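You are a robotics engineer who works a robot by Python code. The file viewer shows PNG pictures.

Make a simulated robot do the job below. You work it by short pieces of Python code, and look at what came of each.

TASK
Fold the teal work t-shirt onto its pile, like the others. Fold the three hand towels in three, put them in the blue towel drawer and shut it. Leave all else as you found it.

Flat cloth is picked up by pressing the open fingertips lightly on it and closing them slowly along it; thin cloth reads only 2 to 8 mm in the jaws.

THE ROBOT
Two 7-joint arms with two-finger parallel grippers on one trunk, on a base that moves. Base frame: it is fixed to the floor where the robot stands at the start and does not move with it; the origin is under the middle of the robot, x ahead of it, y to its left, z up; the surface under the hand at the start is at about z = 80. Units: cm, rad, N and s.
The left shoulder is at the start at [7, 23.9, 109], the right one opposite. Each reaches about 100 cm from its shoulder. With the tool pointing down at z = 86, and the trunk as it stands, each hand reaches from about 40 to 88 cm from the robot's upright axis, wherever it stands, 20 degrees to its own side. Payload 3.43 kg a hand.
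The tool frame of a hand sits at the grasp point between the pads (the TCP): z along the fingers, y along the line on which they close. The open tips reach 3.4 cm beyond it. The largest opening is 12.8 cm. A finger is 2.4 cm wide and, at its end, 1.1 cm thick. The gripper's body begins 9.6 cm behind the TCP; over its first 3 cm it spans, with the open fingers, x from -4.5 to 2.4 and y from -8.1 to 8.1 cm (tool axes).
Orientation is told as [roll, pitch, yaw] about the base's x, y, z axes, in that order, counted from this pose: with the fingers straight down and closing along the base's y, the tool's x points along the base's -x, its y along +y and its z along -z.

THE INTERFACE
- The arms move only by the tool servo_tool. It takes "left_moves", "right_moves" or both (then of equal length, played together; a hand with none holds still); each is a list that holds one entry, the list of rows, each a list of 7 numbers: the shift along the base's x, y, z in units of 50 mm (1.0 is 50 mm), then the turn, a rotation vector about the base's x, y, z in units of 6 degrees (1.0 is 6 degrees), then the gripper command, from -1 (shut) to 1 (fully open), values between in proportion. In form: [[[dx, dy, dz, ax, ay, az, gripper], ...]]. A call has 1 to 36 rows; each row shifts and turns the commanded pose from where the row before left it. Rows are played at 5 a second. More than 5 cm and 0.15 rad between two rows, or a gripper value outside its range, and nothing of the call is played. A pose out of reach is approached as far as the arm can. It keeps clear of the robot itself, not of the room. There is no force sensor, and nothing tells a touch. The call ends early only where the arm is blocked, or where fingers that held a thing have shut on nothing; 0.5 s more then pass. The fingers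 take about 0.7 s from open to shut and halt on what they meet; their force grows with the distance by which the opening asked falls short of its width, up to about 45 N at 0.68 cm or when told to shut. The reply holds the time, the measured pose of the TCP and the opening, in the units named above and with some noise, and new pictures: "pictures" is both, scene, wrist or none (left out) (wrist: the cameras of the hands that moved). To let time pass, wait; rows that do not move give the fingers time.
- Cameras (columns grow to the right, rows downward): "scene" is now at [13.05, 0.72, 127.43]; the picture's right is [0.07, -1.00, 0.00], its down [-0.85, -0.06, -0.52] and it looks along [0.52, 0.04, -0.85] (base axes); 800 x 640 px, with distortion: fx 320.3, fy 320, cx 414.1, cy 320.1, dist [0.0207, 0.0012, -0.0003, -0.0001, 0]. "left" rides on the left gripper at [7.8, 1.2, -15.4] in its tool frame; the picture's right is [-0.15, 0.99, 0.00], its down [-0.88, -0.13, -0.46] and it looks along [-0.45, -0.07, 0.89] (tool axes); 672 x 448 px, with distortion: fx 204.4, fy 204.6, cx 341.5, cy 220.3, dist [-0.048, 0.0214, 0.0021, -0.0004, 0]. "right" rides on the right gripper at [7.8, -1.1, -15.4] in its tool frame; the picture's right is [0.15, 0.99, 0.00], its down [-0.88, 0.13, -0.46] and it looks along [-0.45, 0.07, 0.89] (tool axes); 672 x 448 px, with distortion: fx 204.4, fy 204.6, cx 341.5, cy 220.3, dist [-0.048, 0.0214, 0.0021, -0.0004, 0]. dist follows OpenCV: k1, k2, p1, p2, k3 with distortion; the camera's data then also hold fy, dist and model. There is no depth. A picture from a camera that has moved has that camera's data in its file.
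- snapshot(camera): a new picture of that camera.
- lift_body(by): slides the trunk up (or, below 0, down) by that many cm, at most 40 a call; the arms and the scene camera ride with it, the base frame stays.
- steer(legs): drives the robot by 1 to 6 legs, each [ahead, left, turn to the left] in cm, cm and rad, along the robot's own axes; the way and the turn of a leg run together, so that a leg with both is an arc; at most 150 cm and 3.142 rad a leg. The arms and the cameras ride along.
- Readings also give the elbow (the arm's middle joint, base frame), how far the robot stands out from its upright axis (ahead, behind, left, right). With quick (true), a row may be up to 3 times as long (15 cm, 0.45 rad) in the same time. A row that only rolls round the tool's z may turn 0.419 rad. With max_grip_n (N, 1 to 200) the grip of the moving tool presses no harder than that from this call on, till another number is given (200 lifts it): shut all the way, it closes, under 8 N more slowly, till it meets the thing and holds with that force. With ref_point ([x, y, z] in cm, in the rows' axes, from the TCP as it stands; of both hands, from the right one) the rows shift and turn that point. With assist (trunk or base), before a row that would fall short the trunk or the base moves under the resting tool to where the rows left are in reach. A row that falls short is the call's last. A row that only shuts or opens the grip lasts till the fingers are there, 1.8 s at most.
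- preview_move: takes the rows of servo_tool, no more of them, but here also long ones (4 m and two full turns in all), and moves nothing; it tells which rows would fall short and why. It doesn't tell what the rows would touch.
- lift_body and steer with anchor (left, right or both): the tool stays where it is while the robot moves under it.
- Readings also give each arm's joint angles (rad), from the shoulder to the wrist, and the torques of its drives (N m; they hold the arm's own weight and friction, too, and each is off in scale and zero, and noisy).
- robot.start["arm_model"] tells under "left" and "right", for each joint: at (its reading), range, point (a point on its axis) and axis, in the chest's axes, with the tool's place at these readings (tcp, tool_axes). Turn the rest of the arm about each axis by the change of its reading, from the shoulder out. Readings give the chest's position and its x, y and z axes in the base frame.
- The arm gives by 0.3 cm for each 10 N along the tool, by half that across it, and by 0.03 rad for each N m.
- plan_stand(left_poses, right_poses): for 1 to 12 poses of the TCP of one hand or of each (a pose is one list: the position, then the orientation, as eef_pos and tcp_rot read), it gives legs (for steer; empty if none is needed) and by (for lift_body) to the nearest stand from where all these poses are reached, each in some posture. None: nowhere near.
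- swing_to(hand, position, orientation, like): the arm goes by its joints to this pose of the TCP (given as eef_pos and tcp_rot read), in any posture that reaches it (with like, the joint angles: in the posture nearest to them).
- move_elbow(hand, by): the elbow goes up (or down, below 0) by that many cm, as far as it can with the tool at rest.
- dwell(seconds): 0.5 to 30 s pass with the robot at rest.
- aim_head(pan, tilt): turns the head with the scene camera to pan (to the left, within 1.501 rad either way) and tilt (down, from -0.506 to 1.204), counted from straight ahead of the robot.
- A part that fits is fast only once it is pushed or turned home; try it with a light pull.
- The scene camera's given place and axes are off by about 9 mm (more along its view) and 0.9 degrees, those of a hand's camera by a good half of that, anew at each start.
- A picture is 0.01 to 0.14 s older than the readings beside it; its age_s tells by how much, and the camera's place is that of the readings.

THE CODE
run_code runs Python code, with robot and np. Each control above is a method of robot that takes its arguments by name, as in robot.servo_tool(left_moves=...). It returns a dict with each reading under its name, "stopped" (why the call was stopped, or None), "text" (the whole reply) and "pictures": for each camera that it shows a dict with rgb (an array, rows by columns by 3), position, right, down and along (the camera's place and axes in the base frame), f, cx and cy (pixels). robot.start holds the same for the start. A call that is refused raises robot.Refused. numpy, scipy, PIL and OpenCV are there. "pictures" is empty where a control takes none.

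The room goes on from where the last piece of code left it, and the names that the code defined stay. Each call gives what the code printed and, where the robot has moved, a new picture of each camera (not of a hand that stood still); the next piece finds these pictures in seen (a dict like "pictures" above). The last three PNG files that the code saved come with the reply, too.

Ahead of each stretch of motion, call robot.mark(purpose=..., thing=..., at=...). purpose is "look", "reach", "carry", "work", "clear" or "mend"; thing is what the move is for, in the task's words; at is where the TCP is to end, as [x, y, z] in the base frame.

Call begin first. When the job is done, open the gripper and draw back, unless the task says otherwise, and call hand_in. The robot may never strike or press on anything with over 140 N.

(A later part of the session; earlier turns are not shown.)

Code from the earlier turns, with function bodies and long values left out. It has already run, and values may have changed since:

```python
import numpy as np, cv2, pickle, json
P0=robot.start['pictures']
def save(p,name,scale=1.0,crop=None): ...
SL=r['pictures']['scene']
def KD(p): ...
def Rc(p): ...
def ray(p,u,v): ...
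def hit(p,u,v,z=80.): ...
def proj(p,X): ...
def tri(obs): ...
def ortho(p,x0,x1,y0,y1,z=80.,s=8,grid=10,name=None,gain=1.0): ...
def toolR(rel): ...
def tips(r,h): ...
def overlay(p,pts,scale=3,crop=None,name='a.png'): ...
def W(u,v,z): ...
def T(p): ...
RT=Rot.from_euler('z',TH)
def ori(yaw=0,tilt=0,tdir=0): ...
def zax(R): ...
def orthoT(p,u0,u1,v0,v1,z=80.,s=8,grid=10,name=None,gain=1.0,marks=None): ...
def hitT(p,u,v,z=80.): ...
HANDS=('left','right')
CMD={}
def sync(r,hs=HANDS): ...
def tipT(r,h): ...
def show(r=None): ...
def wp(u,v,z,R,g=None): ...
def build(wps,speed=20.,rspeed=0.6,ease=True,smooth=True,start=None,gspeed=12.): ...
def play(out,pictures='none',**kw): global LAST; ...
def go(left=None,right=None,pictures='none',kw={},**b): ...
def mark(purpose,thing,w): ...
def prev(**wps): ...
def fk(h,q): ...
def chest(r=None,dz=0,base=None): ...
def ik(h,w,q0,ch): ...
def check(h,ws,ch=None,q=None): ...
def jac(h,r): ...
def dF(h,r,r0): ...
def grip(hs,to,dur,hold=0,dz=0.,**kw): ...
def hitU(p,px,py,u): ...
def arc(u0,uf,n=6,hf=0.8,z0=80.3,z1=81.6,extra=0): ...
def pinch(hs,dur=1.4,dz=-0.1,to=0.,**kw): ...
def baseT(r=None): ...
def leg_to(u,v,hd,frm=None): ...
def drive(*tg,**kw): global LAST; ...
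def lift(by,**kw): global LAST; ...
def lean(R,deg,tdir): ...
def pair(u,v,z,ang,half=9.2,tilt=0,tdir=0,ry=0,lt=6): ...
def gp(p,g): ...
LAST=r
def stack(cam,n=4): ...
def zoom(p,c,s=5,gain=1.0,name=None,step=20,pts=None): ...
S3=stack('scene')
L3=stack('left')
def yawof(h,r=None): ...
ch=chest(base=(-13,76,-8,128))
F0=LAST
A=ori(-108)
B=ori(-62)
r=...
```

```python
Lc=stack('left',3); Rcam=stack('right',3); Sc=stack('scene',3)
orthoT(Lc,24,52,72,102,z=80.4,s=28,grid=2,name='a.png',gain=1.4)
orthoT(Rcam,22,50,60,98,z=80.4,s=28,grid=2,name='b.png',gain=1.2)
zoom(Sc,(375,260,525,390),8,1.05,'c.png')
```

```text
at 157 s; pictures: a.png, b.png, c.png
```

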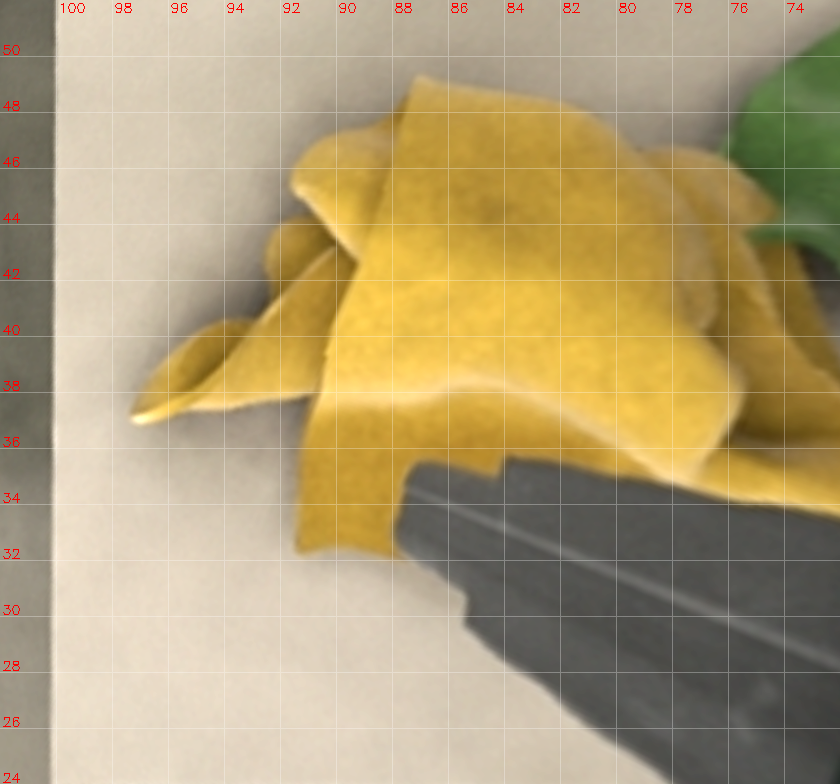

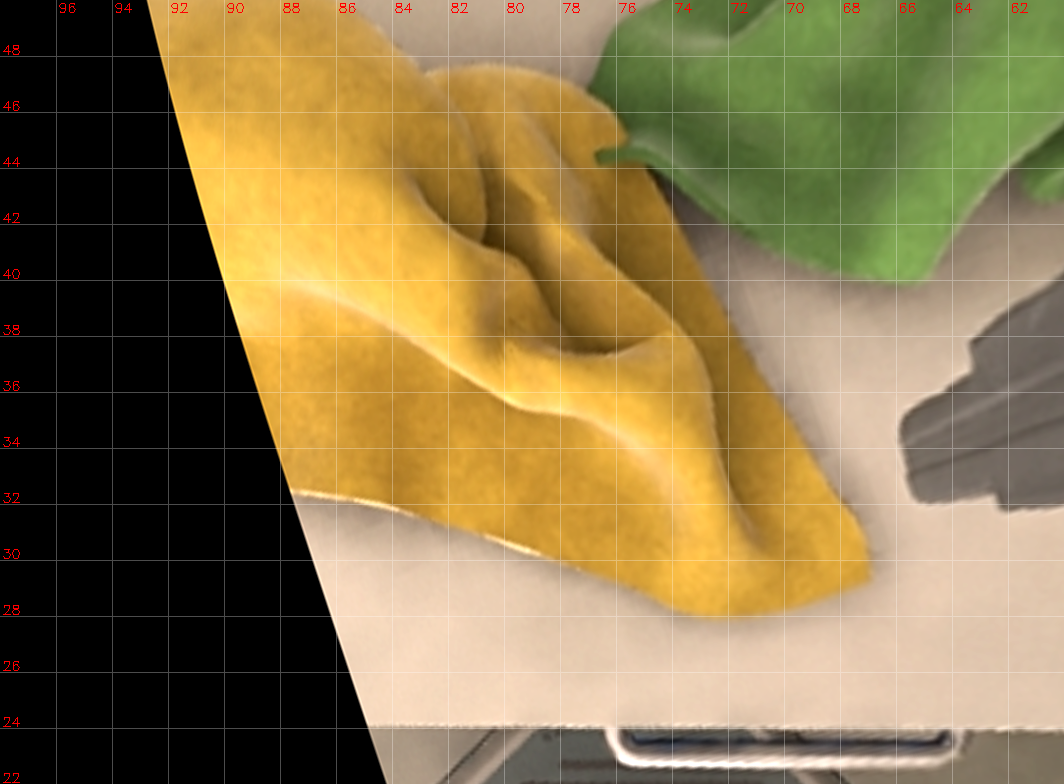

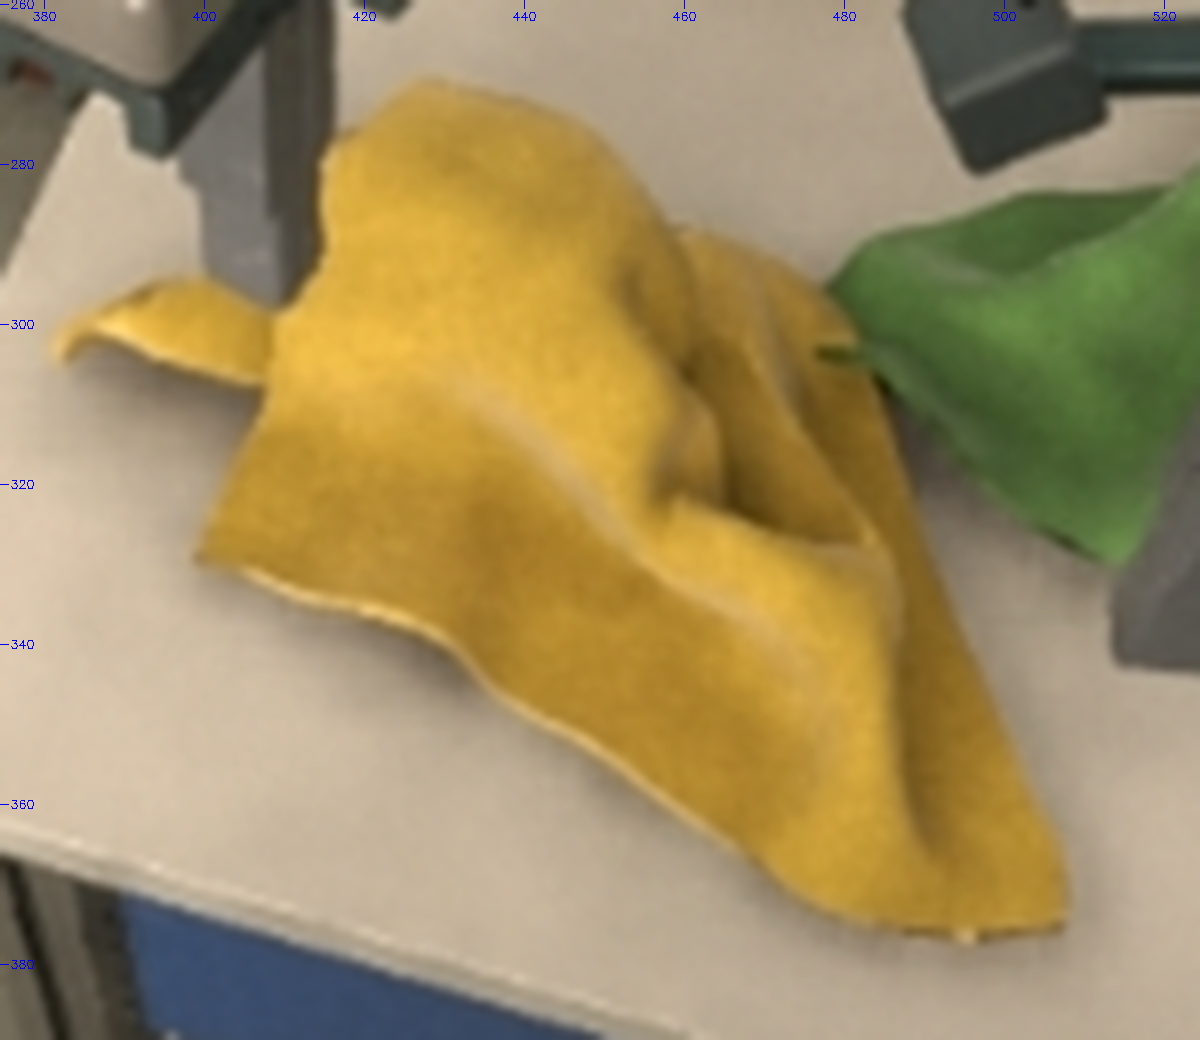

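```python
A=ori(-143); B=ori(-55)
mark('mend','yellow hand towel',wp(34.35,88.6,80,A))
r=go(left=[wp(34.35,88.6,84,A,5.2),wp(34.35,88.6,80.05,A,5.2)],right=[wp(31.4,69.4,84,B,5.2),wp(31.4,69.5,80.05,B,5.2)],speed=[10,5],rspeed=0.7,pictures='wrist'); show(); print([dF(h,r,F0) for h in HANDS])
save(np.hstack([zoom(r['pictures']['left'],(270,130,410,250),5,1.5),zoom(r['pictures']['right'],(280,120,420,240),5,1.2)]),'a.png')
r=pinch(HANDS,dur=1.0,dz=-0.12,pictures='wrist'); show()
save(np.hstack([zoom(r['pictures']['left'],(270,130,410,250),5,1.5),zoom(r['pictures']['right'],(280,120,420,240),5,1.2)]),'b.png')
```

```text
t 159.4 stopped None base [-3.19, 75.83, -0.101] chest z 125.07
  left tip [34.32 88.62 80.5 ] err [-0.05  0.05  0.45] gap 5.17 q [1.283, 0.628, -1.752, 2.145, 1.169, -1.403, -0.927] elb [ 30.73 121.85 114.2 ]
  right tip [31.43 69.57 80.55] err [0.01 0.05 0.5 ] gap 5.17 q [1.48, 0.375, -2.011, 2.145, -1.925, 1.225, -0.326] elb [ 36.73  38.42 120.  ]
[array([2.64, 0.4 , 8.2 ]), array([ 0.92, -1.47, 13.17])]
t 171.2 stopped None base [-3.19, 75.83, -0.101] chest z 125.04
  left tip [34.37 88.37 80.46] err [-0.02 -0.17  0.53] gap 0.66 q [1.281, 0.628, -1.749, 2.143, 1.173, -1.396, -0.932] elb [ 30.63 121.84 114.1 ]
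  right tip [31.63 69.83 80.53] err [0.24 0.26 0.6 ] gap 0.75 q [1.478, 0.377, -2.007, 2.142, -1.925, 1.22, -0.326] elb [ 36.73  38.42 119.9 ]
at 171 s; pictures: scene, right, left, a.png, b.png
```

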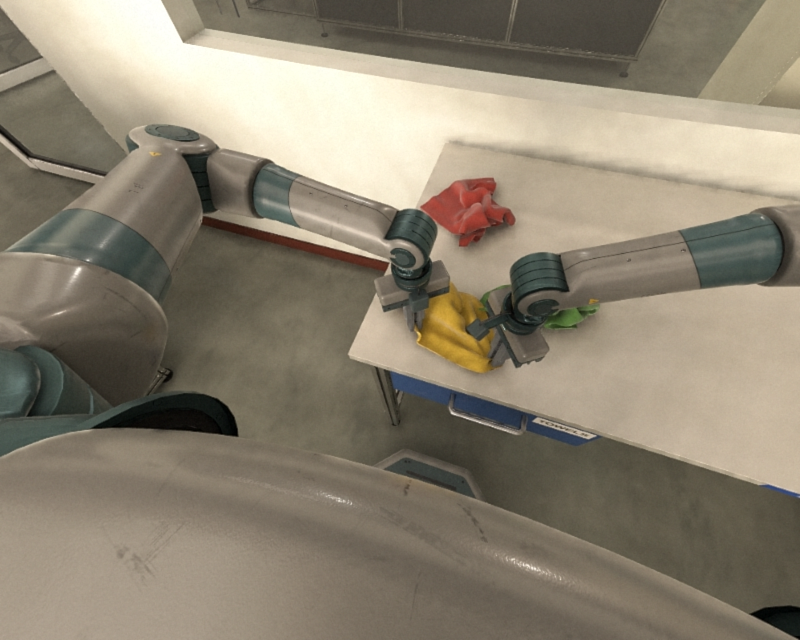

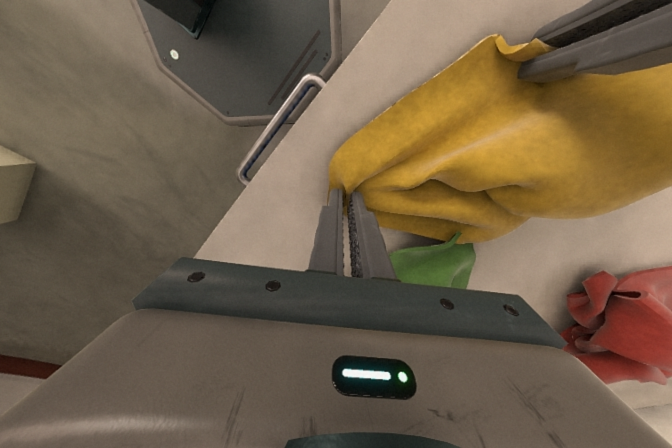

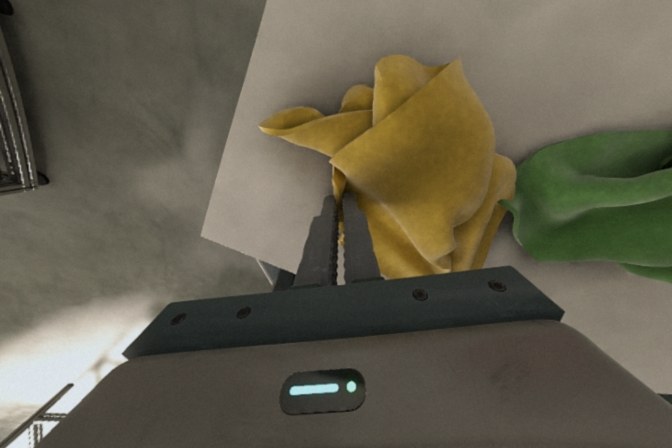

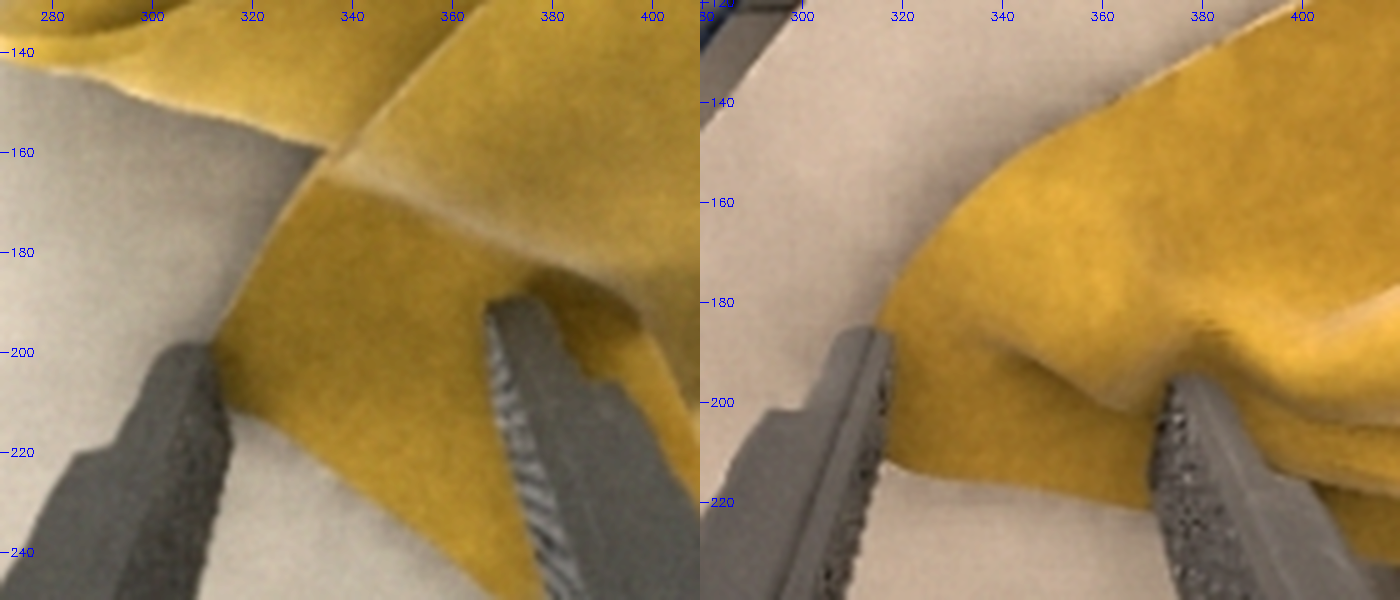

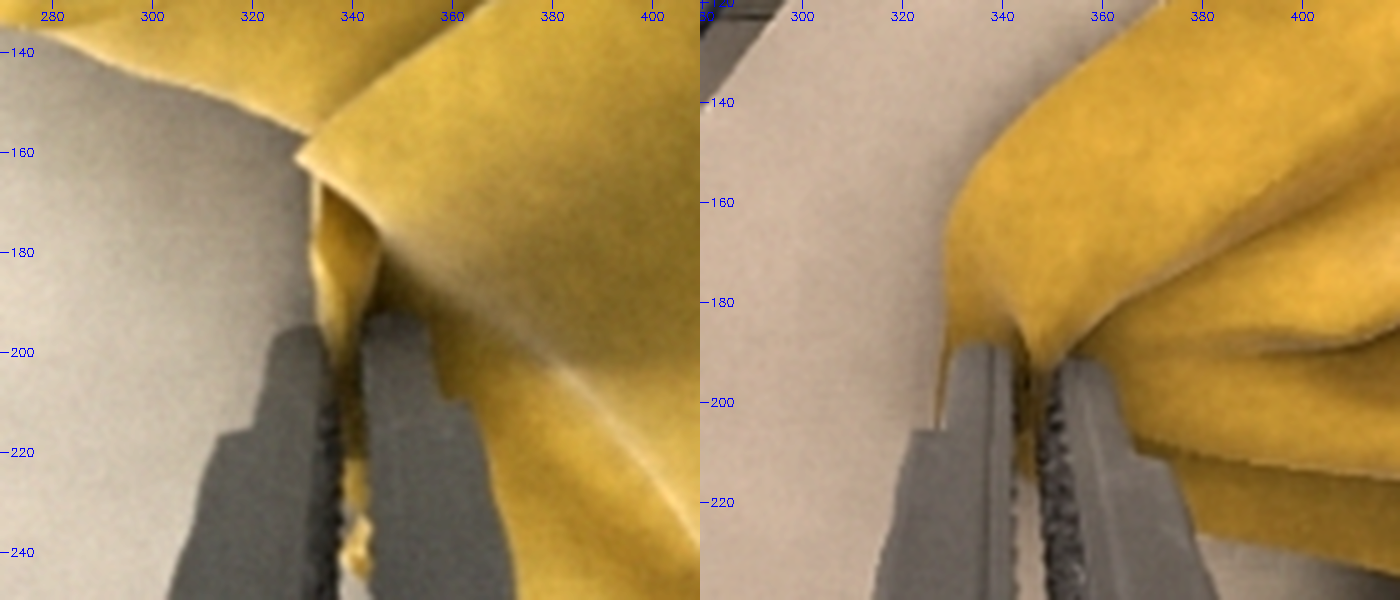

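```python
mark('work','yellow hand towel',wp(42,89,135,ori(-100,15)))
r=go(left=[wp(34.4,88.6,83,A),wp(35,89.3,90,ori(-132)),wp(37,90,100,ori(-118))],right=[wp(31.6,69.7,83,B),wp(32.5,68.5,90,ori(-64)),wp(35.5,67,100,ori(-78))],speed=[5,10,12],pictures='wrist'); show()
```

```text
t 174.5 stopped None base [-3.19, 75.83, -0.101] chest z 124.99
  left tip [ 36.9   89.98 100.06] err [-0.08  0.01  0.06] gap 0.46 q [1.587, 0.674, -1.52, 2.19, 1.614, -1.607, -0.548] elb [ 31.25 123.52 125.7 ]
  right tip [ 35.58  67.11 100.08] err [0.09 0.08 0.08] gap 0.24 q [1.805, 0.499, -1.78, 2.175, -1.457, 1.372, -0.134] elb [ 34.31  33.74 133.4 ]
at 175 s; pictures: scene, right, left
```

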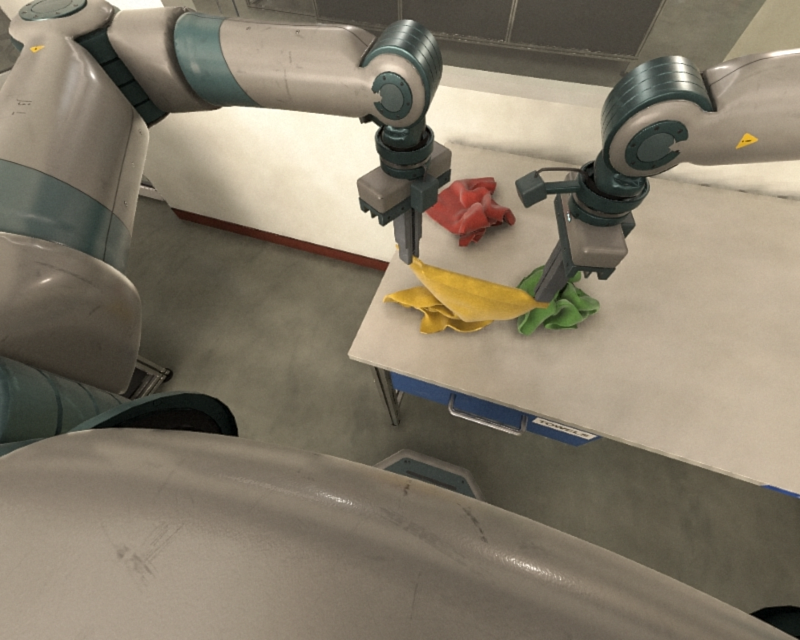

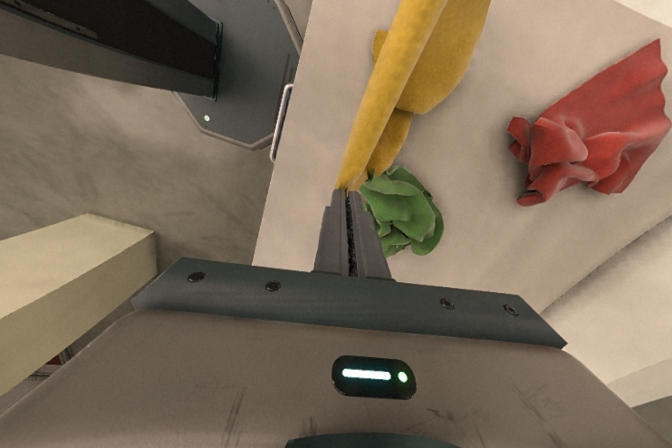

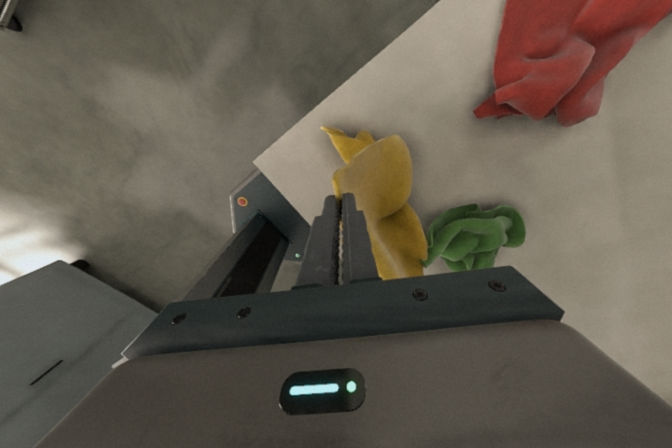

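```python
Lc=stack('left',3); Rcam=stack('right',3); Sc=stack('scene',3)
zoom(Sc,(375,220,575,345),6,1.05,'a.png')
save(np.hstack([zoom(Lc,(290,120,430,280),5,1.5),zoom(Rcam,(290,100,430,260),5,1.2)]),'b.png')
print(LAST['left_joint torques'],LAST['right_joint torques'])
```

```text
[24.61, 2.87, 6.51, -0.04, 0.0, -1.29, 0.11] [33.1, 2.12, 6.82, 0.91, -0.3, 1.53, -0.09]
at 175 s; pictures: a.png, b.png
```

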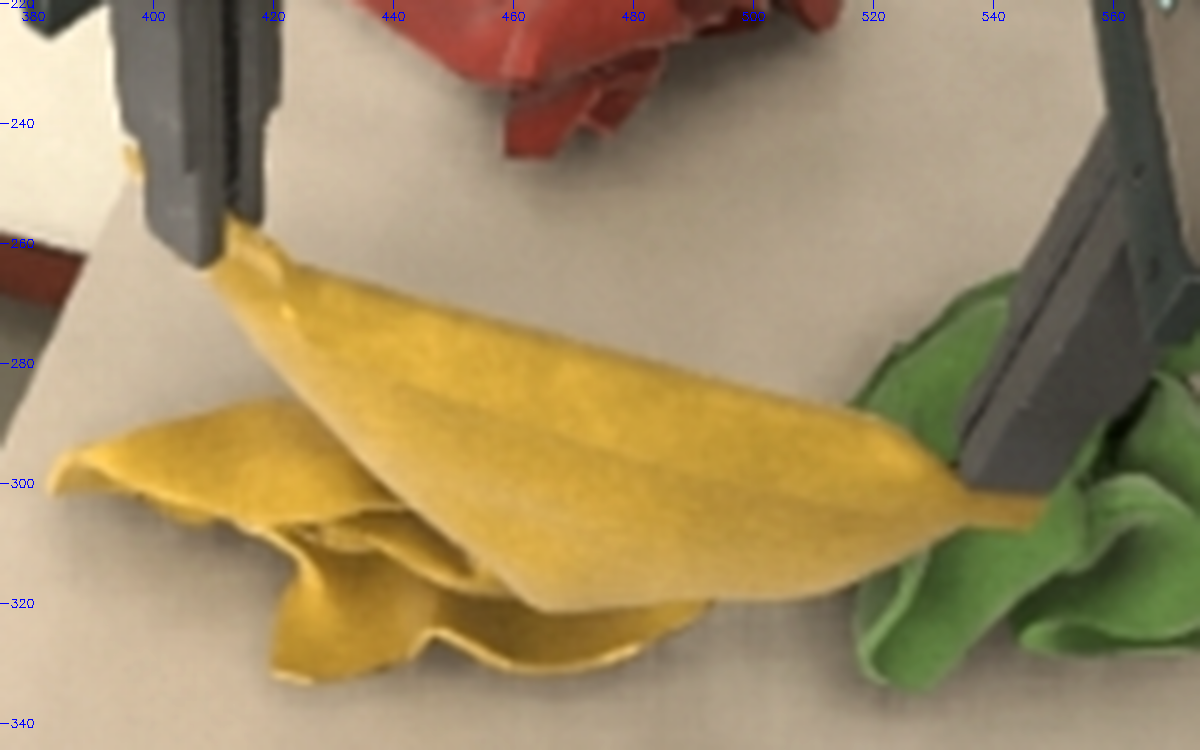

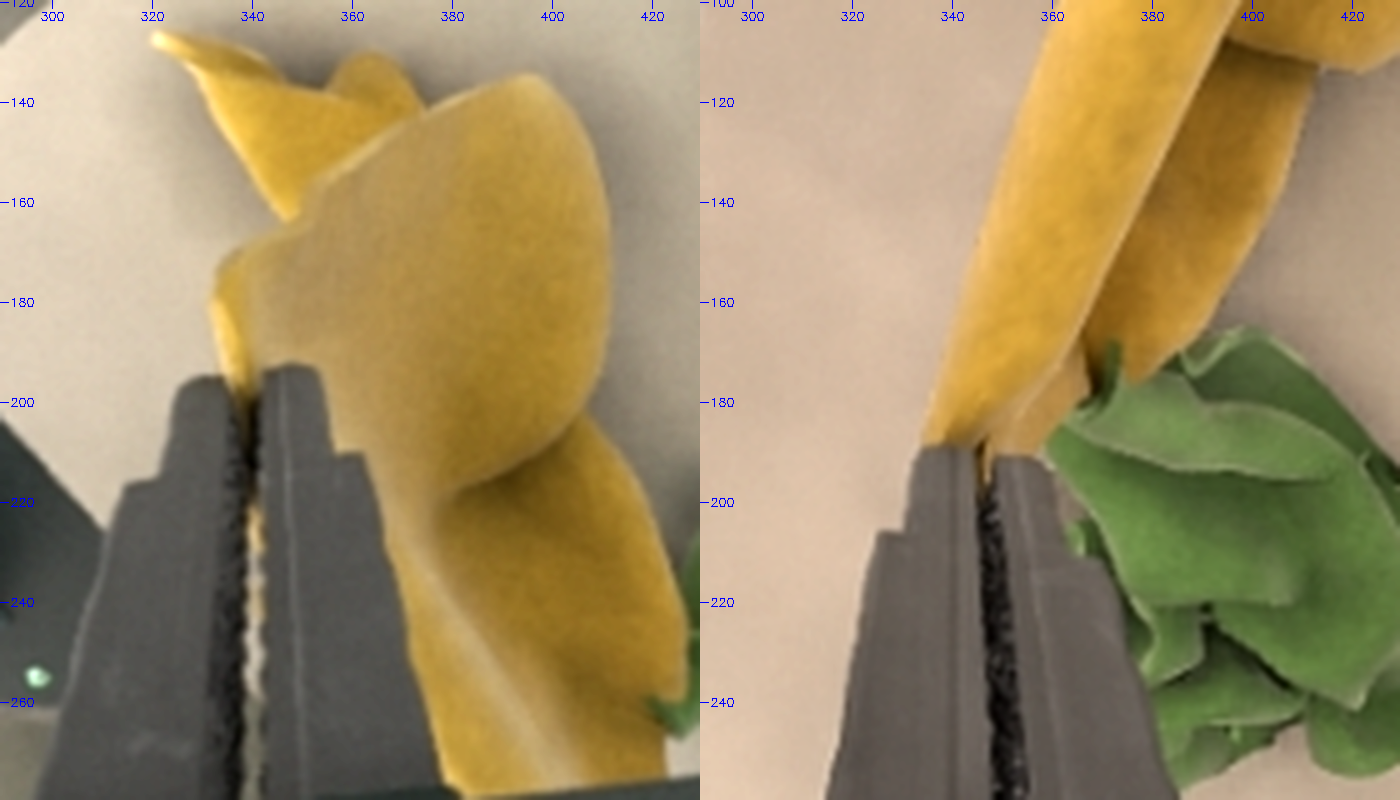

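```python
Lw=[wp(37.3,89.2,102,ori(-118)),wp(43,89.2,118,ori(-112,8)),wp(50,89.2,134,ori(-110,20))]
Rw=[wp(36.5,67.8,102,ori(-78)),wp(43,67.8,118,ori(-80,8)),wp(50,67.8,134,ori(-80,20))]
q=prev(left=Lw,right=Rw); assert 'every row' in q['text']
r=go(left=Lw,right=Rw,speed=[5,15,15]); show(); print(r['left_joint torques'],r['right_joint torques'])
r=robot.aim_head(pan=0.0,tilt=0.75); LAST=r
```

```text
every row is in reach
t 178.8 stopped None base [-3.19, 75.83, -0.101] chest z 125.05
  left tip [ 49.98  89.25 134.12] err [0.   0.05 0.13] gap 0.46 q [2.162, 0.525, -1.459, 1.648, 1.805, -1.78, -0.764] elb [ 27.73 117.91 147.  ]
  right tip [ 50.06  67.8  134.09] err [ 0.05 -0.01  0.09] gap 0.24 q [2.229, 0.401, -1.562, 1.595, -1.286, 1.693, -0.532] elb [ 28.25  37.72 150.  ]
[23.98, -1.37, 6.9, -2.39, -0.49, 0.14, 0.05] [31.78, 0.55, 7.05, -3.19, -0.97, -0.42, -0.16]
at 181 s; pictures: scene, right, left
```

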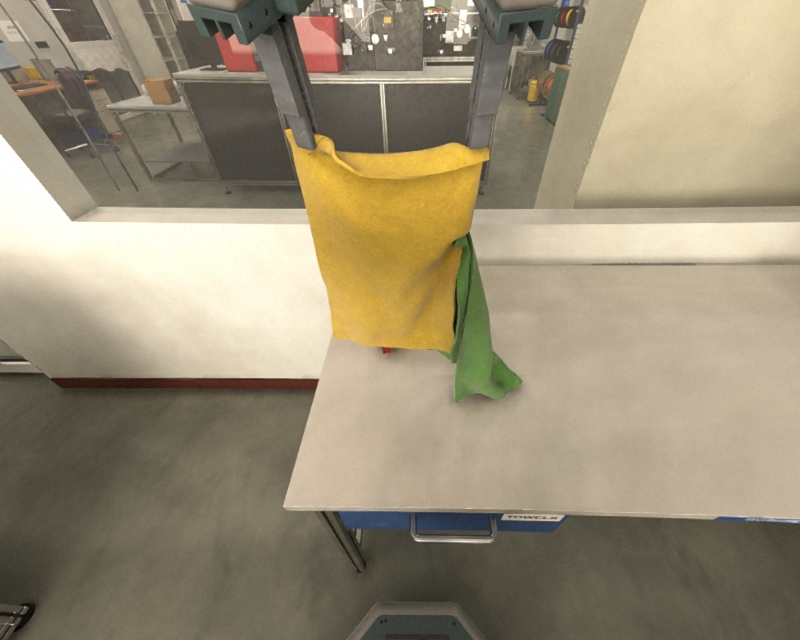

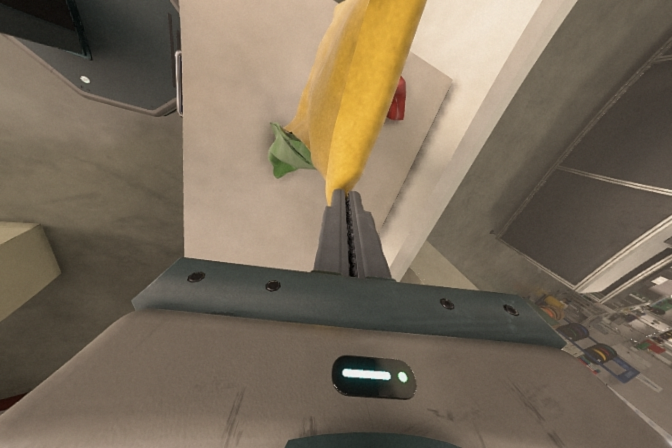

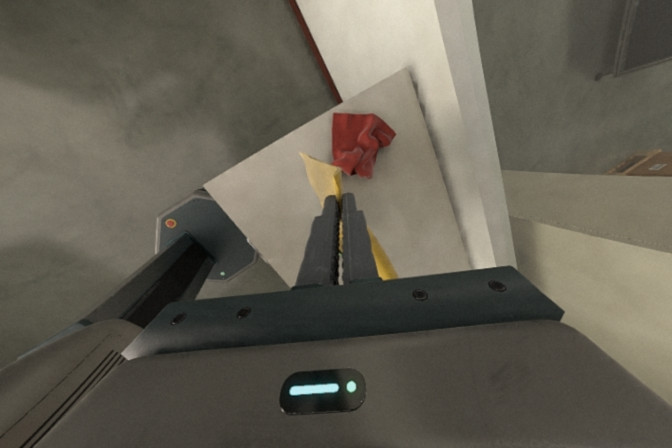

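```python
Sc=stack('scene',4); Rcam=stack('right',3)
zoom(Sc,(430,215,510,295),14,1.1,'a.png',step=10)
zoom(Sc,(270,110,540,420),3.6,1.1,'b.png')
zoom(Rcam,(255,100,355,200),9,1.2,'c.png')
for uv in((333,335),(450,349),(467,235),(287,130),(488,152),(455,401),(521,381)): print(uv,hitU(Sc,*uv,50),hitT(Sc,*uv,80.5))
```

```text
(333, 335) [50.   92.22 97.88] [66.79 98.37 80.5 ]
(450, 349) [50.   67.64 93.6 ] [61.62 65.71 80.5 ]
(467, 235) [ 50.    67.05 120.72] [124.34  53.8   80.5 ]
(287, 130) [ 50.    91.48 135.16] [289.08 175.25  80.5 ]
(488, 152) [ 50.    65.67 132.71] [235.29  27.12  80.5 ]
(455, 401) [50.   64.78 73.34] [45.43 65.82 80.5 ]
(521, 381) [50.   49.71 82.13] [51.18 49.05 80.5 ]
at 181 s; pictures: a.png, b.png, c.png
```

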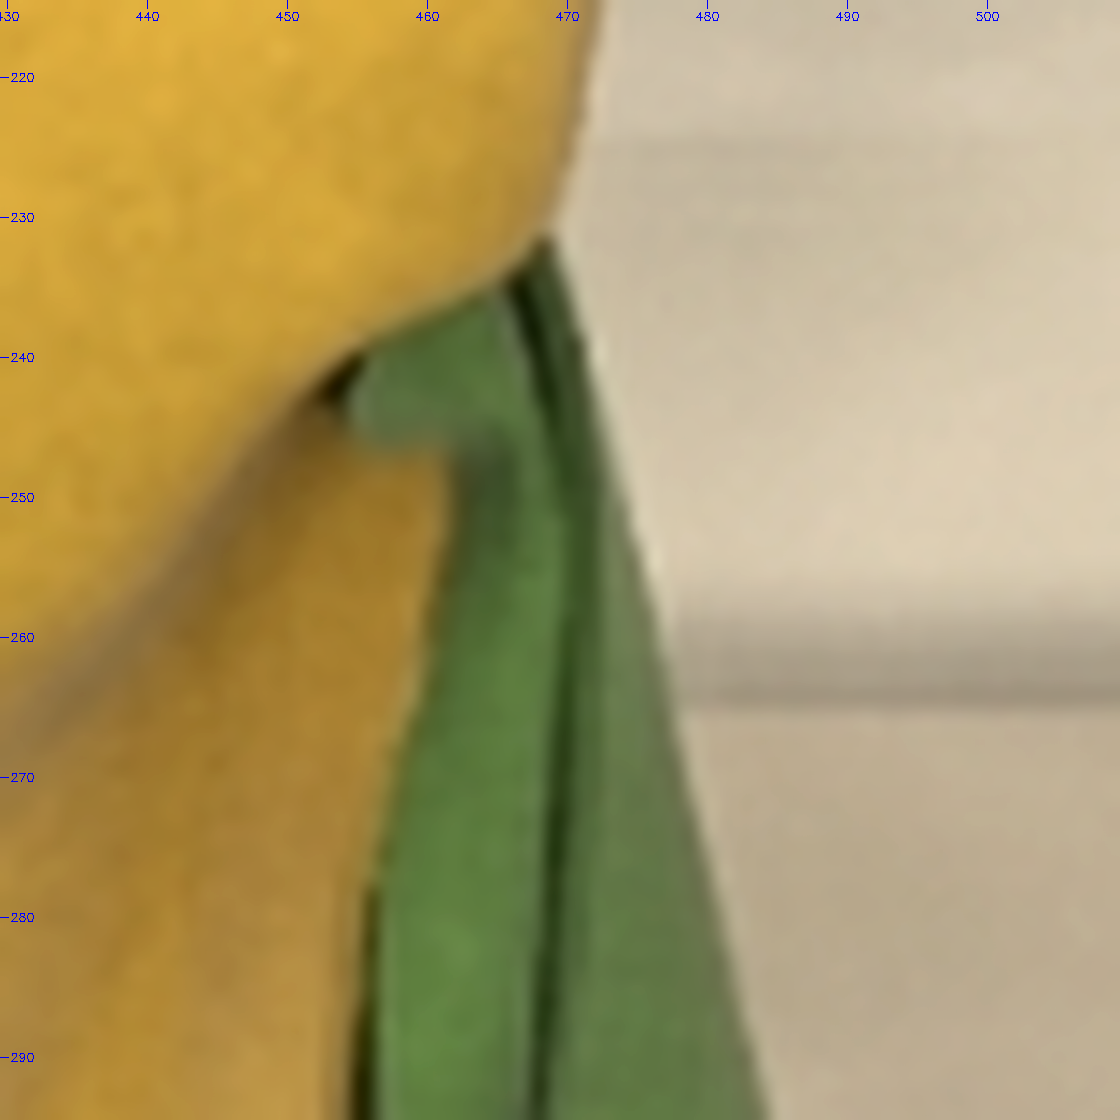

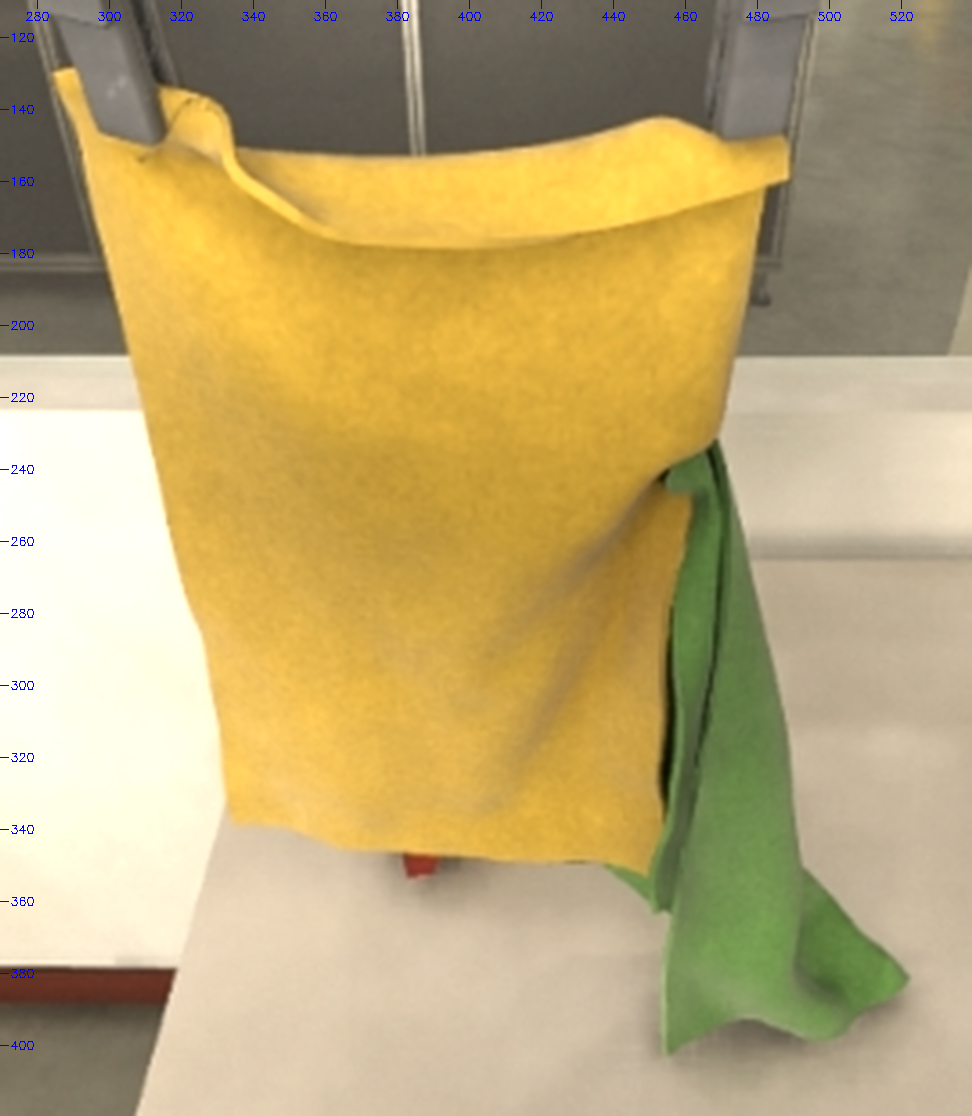

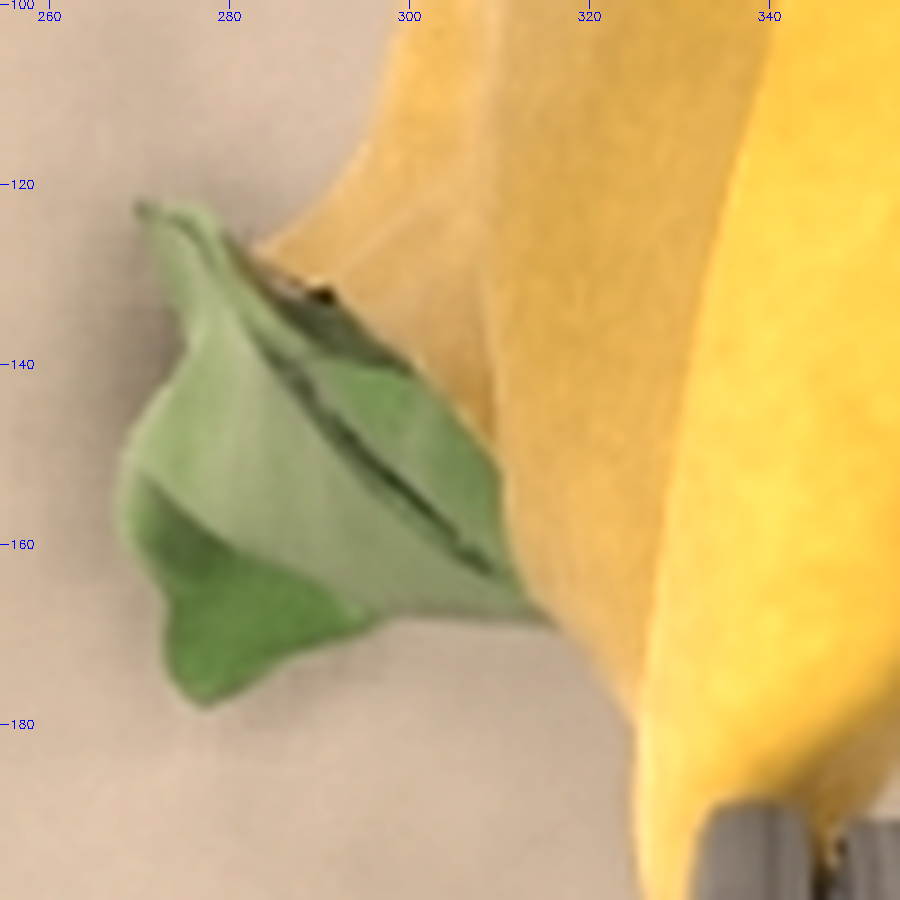

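```python
def two(u,v,z,half=10.75,tilt=0,yl=-90,yr=-90,g=None): return wp(u,v+half,z,ori(yl,tilt),g), wp(u,v-half,z,ori(yr,tilt),g)
def go2(ps,chk=True,**k):
    Lw=[p[0] for p in ps];Rw=[p[1] for p in ps]
    if chk:
        import io,contextlib
        with contextlib.redirect_stdout(io.StringIO()): q=prev(left=Lw,right=Rw)
        assert 'every row' in q['text'],q['text']
    return go(left=Lw,right=Rw,**k)
mark('mend','yellow hand towel',wp(33,63,81.3,ori(-105)))
r=drive((-9,43,0))
k=dict(yl=-108,yr=-82)
ps=[two(53,35,134,tilt=20,**k),two(62,41,129,tilt=22,**k),two(74,52,120,tilt=25,**k)]
r=go2(ps,speed=15); show()
```

```text
base [-8.84 43.17  0.03] None
t 188.3 stopped None base [-4.2, 43.86, -0.106] chest z 125.02
  left tip [ 73.97  63.06 119.95] err [-0.    0.32 -0.05] gap 0.46 q [1.89, 0.469, -1.606, 1.216, 1.497, -1.447, -1.126] elb [ 35.92  83.59 137.4 ]
  right tip [ 73.88  41.55 120.03] err [-0.09  0.32  0.03] gap 0.24 q [1.922, 0.113, -1.677, 1.005, -1.587, 1.422, -0.813] elb [ 38.34  17.67 139.5 ]
at 189 s; pictures: scene, right, left
```

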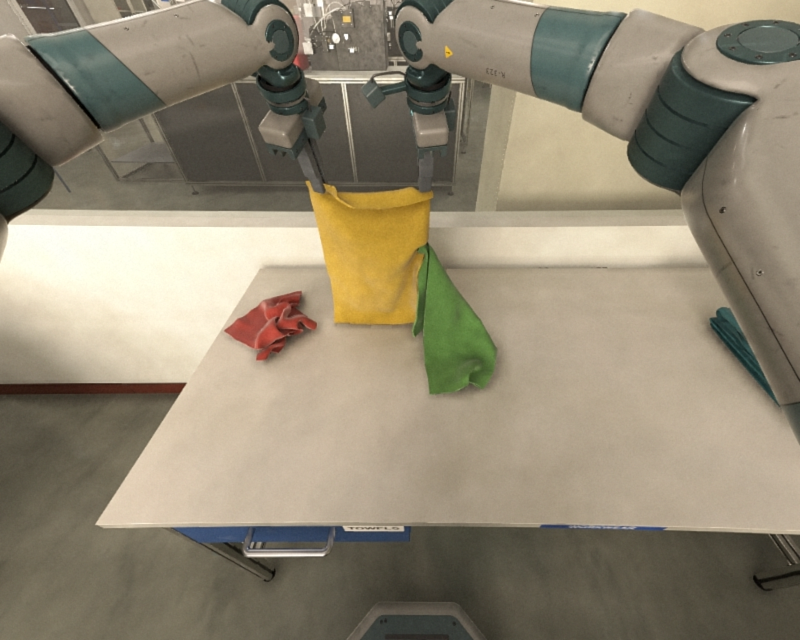

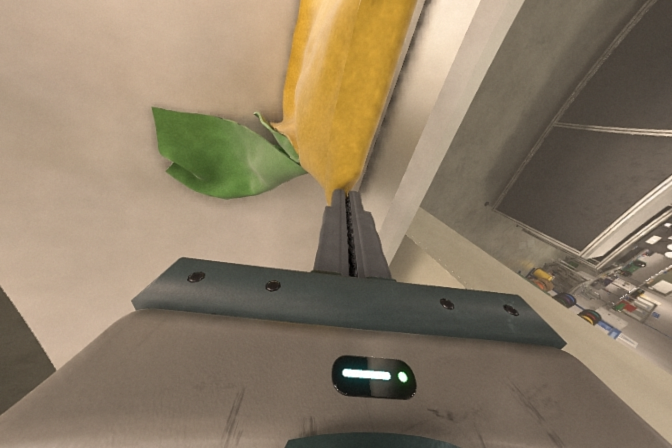

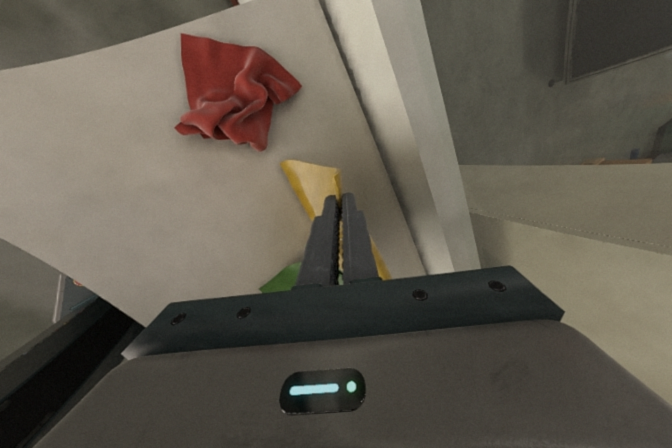

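```python
S=seen['scene']
for uv in((335,322),(414,323),(425,245)): print(uv,hitU(S,*uv,74))
ps=[two(74,55,119.3,tilt=25,**k),two(71,55.5,116.8,tilt=23,**k),two(54,55.5,101.5,tilt=12,**k),two(37,55.5,85,tilt=3,**k),two(32.5,55.5,81.6,tilt=0,**k)]
r=go2(ps,speed=[8,10,13,13,8],pictures='wrist'); show()
r=robot.aim_head(pan=0.0,tilt=1.05); LAST=r
```

```text
(335, 322) [74.   66.2  80.85]
(414, 323) [74.   43.09 80.35]
(425, 245) [ 74.    40.48 106.19]
t 195.0 stopped None base [-4.2, 43.86, -0.106] chest z 125.05
  left tip [32.46 66.57 81.55] err [-0.02  0.35 -0.05] gap 0.46 q [1.382, 0.892, -1.897, 2.318, 1.143, -1.309, -0.38] elb [ 26.87  98.61 118.6 ]
  right tip [32.39 45.07 81.8 ] err [-0.08  0.36  0.2 ] gap 0.24 q [1.478, 0.188, -1.953, 2.065, -1.855, 1.274, 0.222] elb [ 40.22  14.15 119.9 ]
at 196 s; pictures: scene, right, left
```

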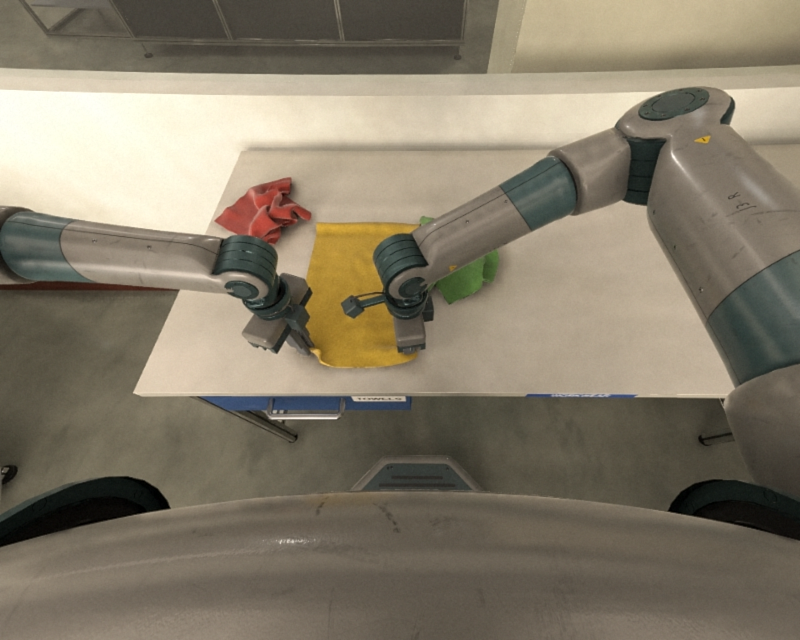

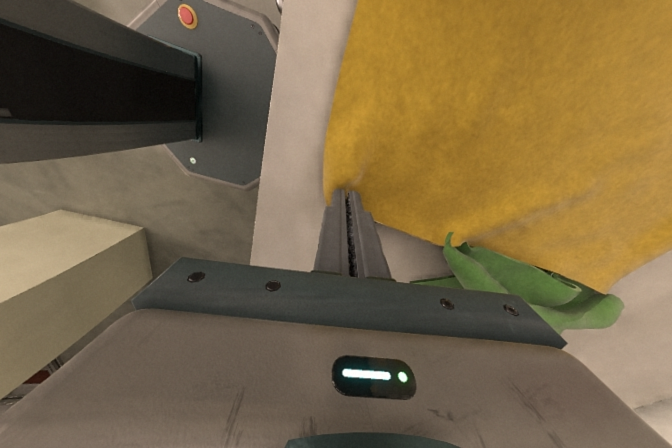

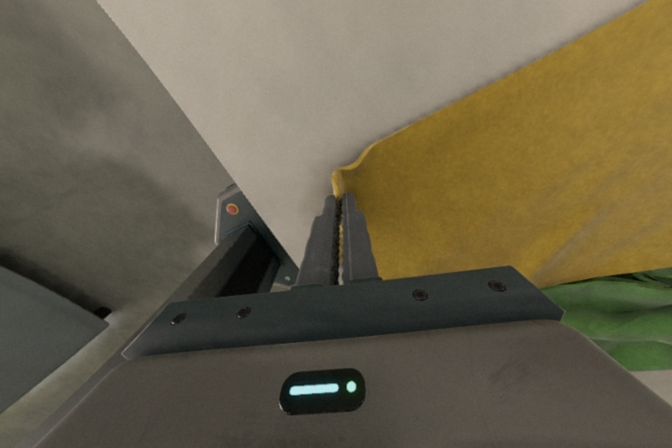

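```python
Sc=stack('scene',4); Rcam=stack('right',4); Lc=stack('left',3)
zoom(Sc,(285,205,515,385),5,1.1,'a.png')
zoom(Rcam,(300,130,640,340),3.8,1.1,'b.png')
orthoT(Sc,20,85,15,80,z=80.5,s=14,grid=5,name='c.png')
print(hitT(Rcam,450,233,81.5))
```

```text
[44.93 45.   81.5 ]
at 196 s; pictures: a.png, b.png, c.png
```

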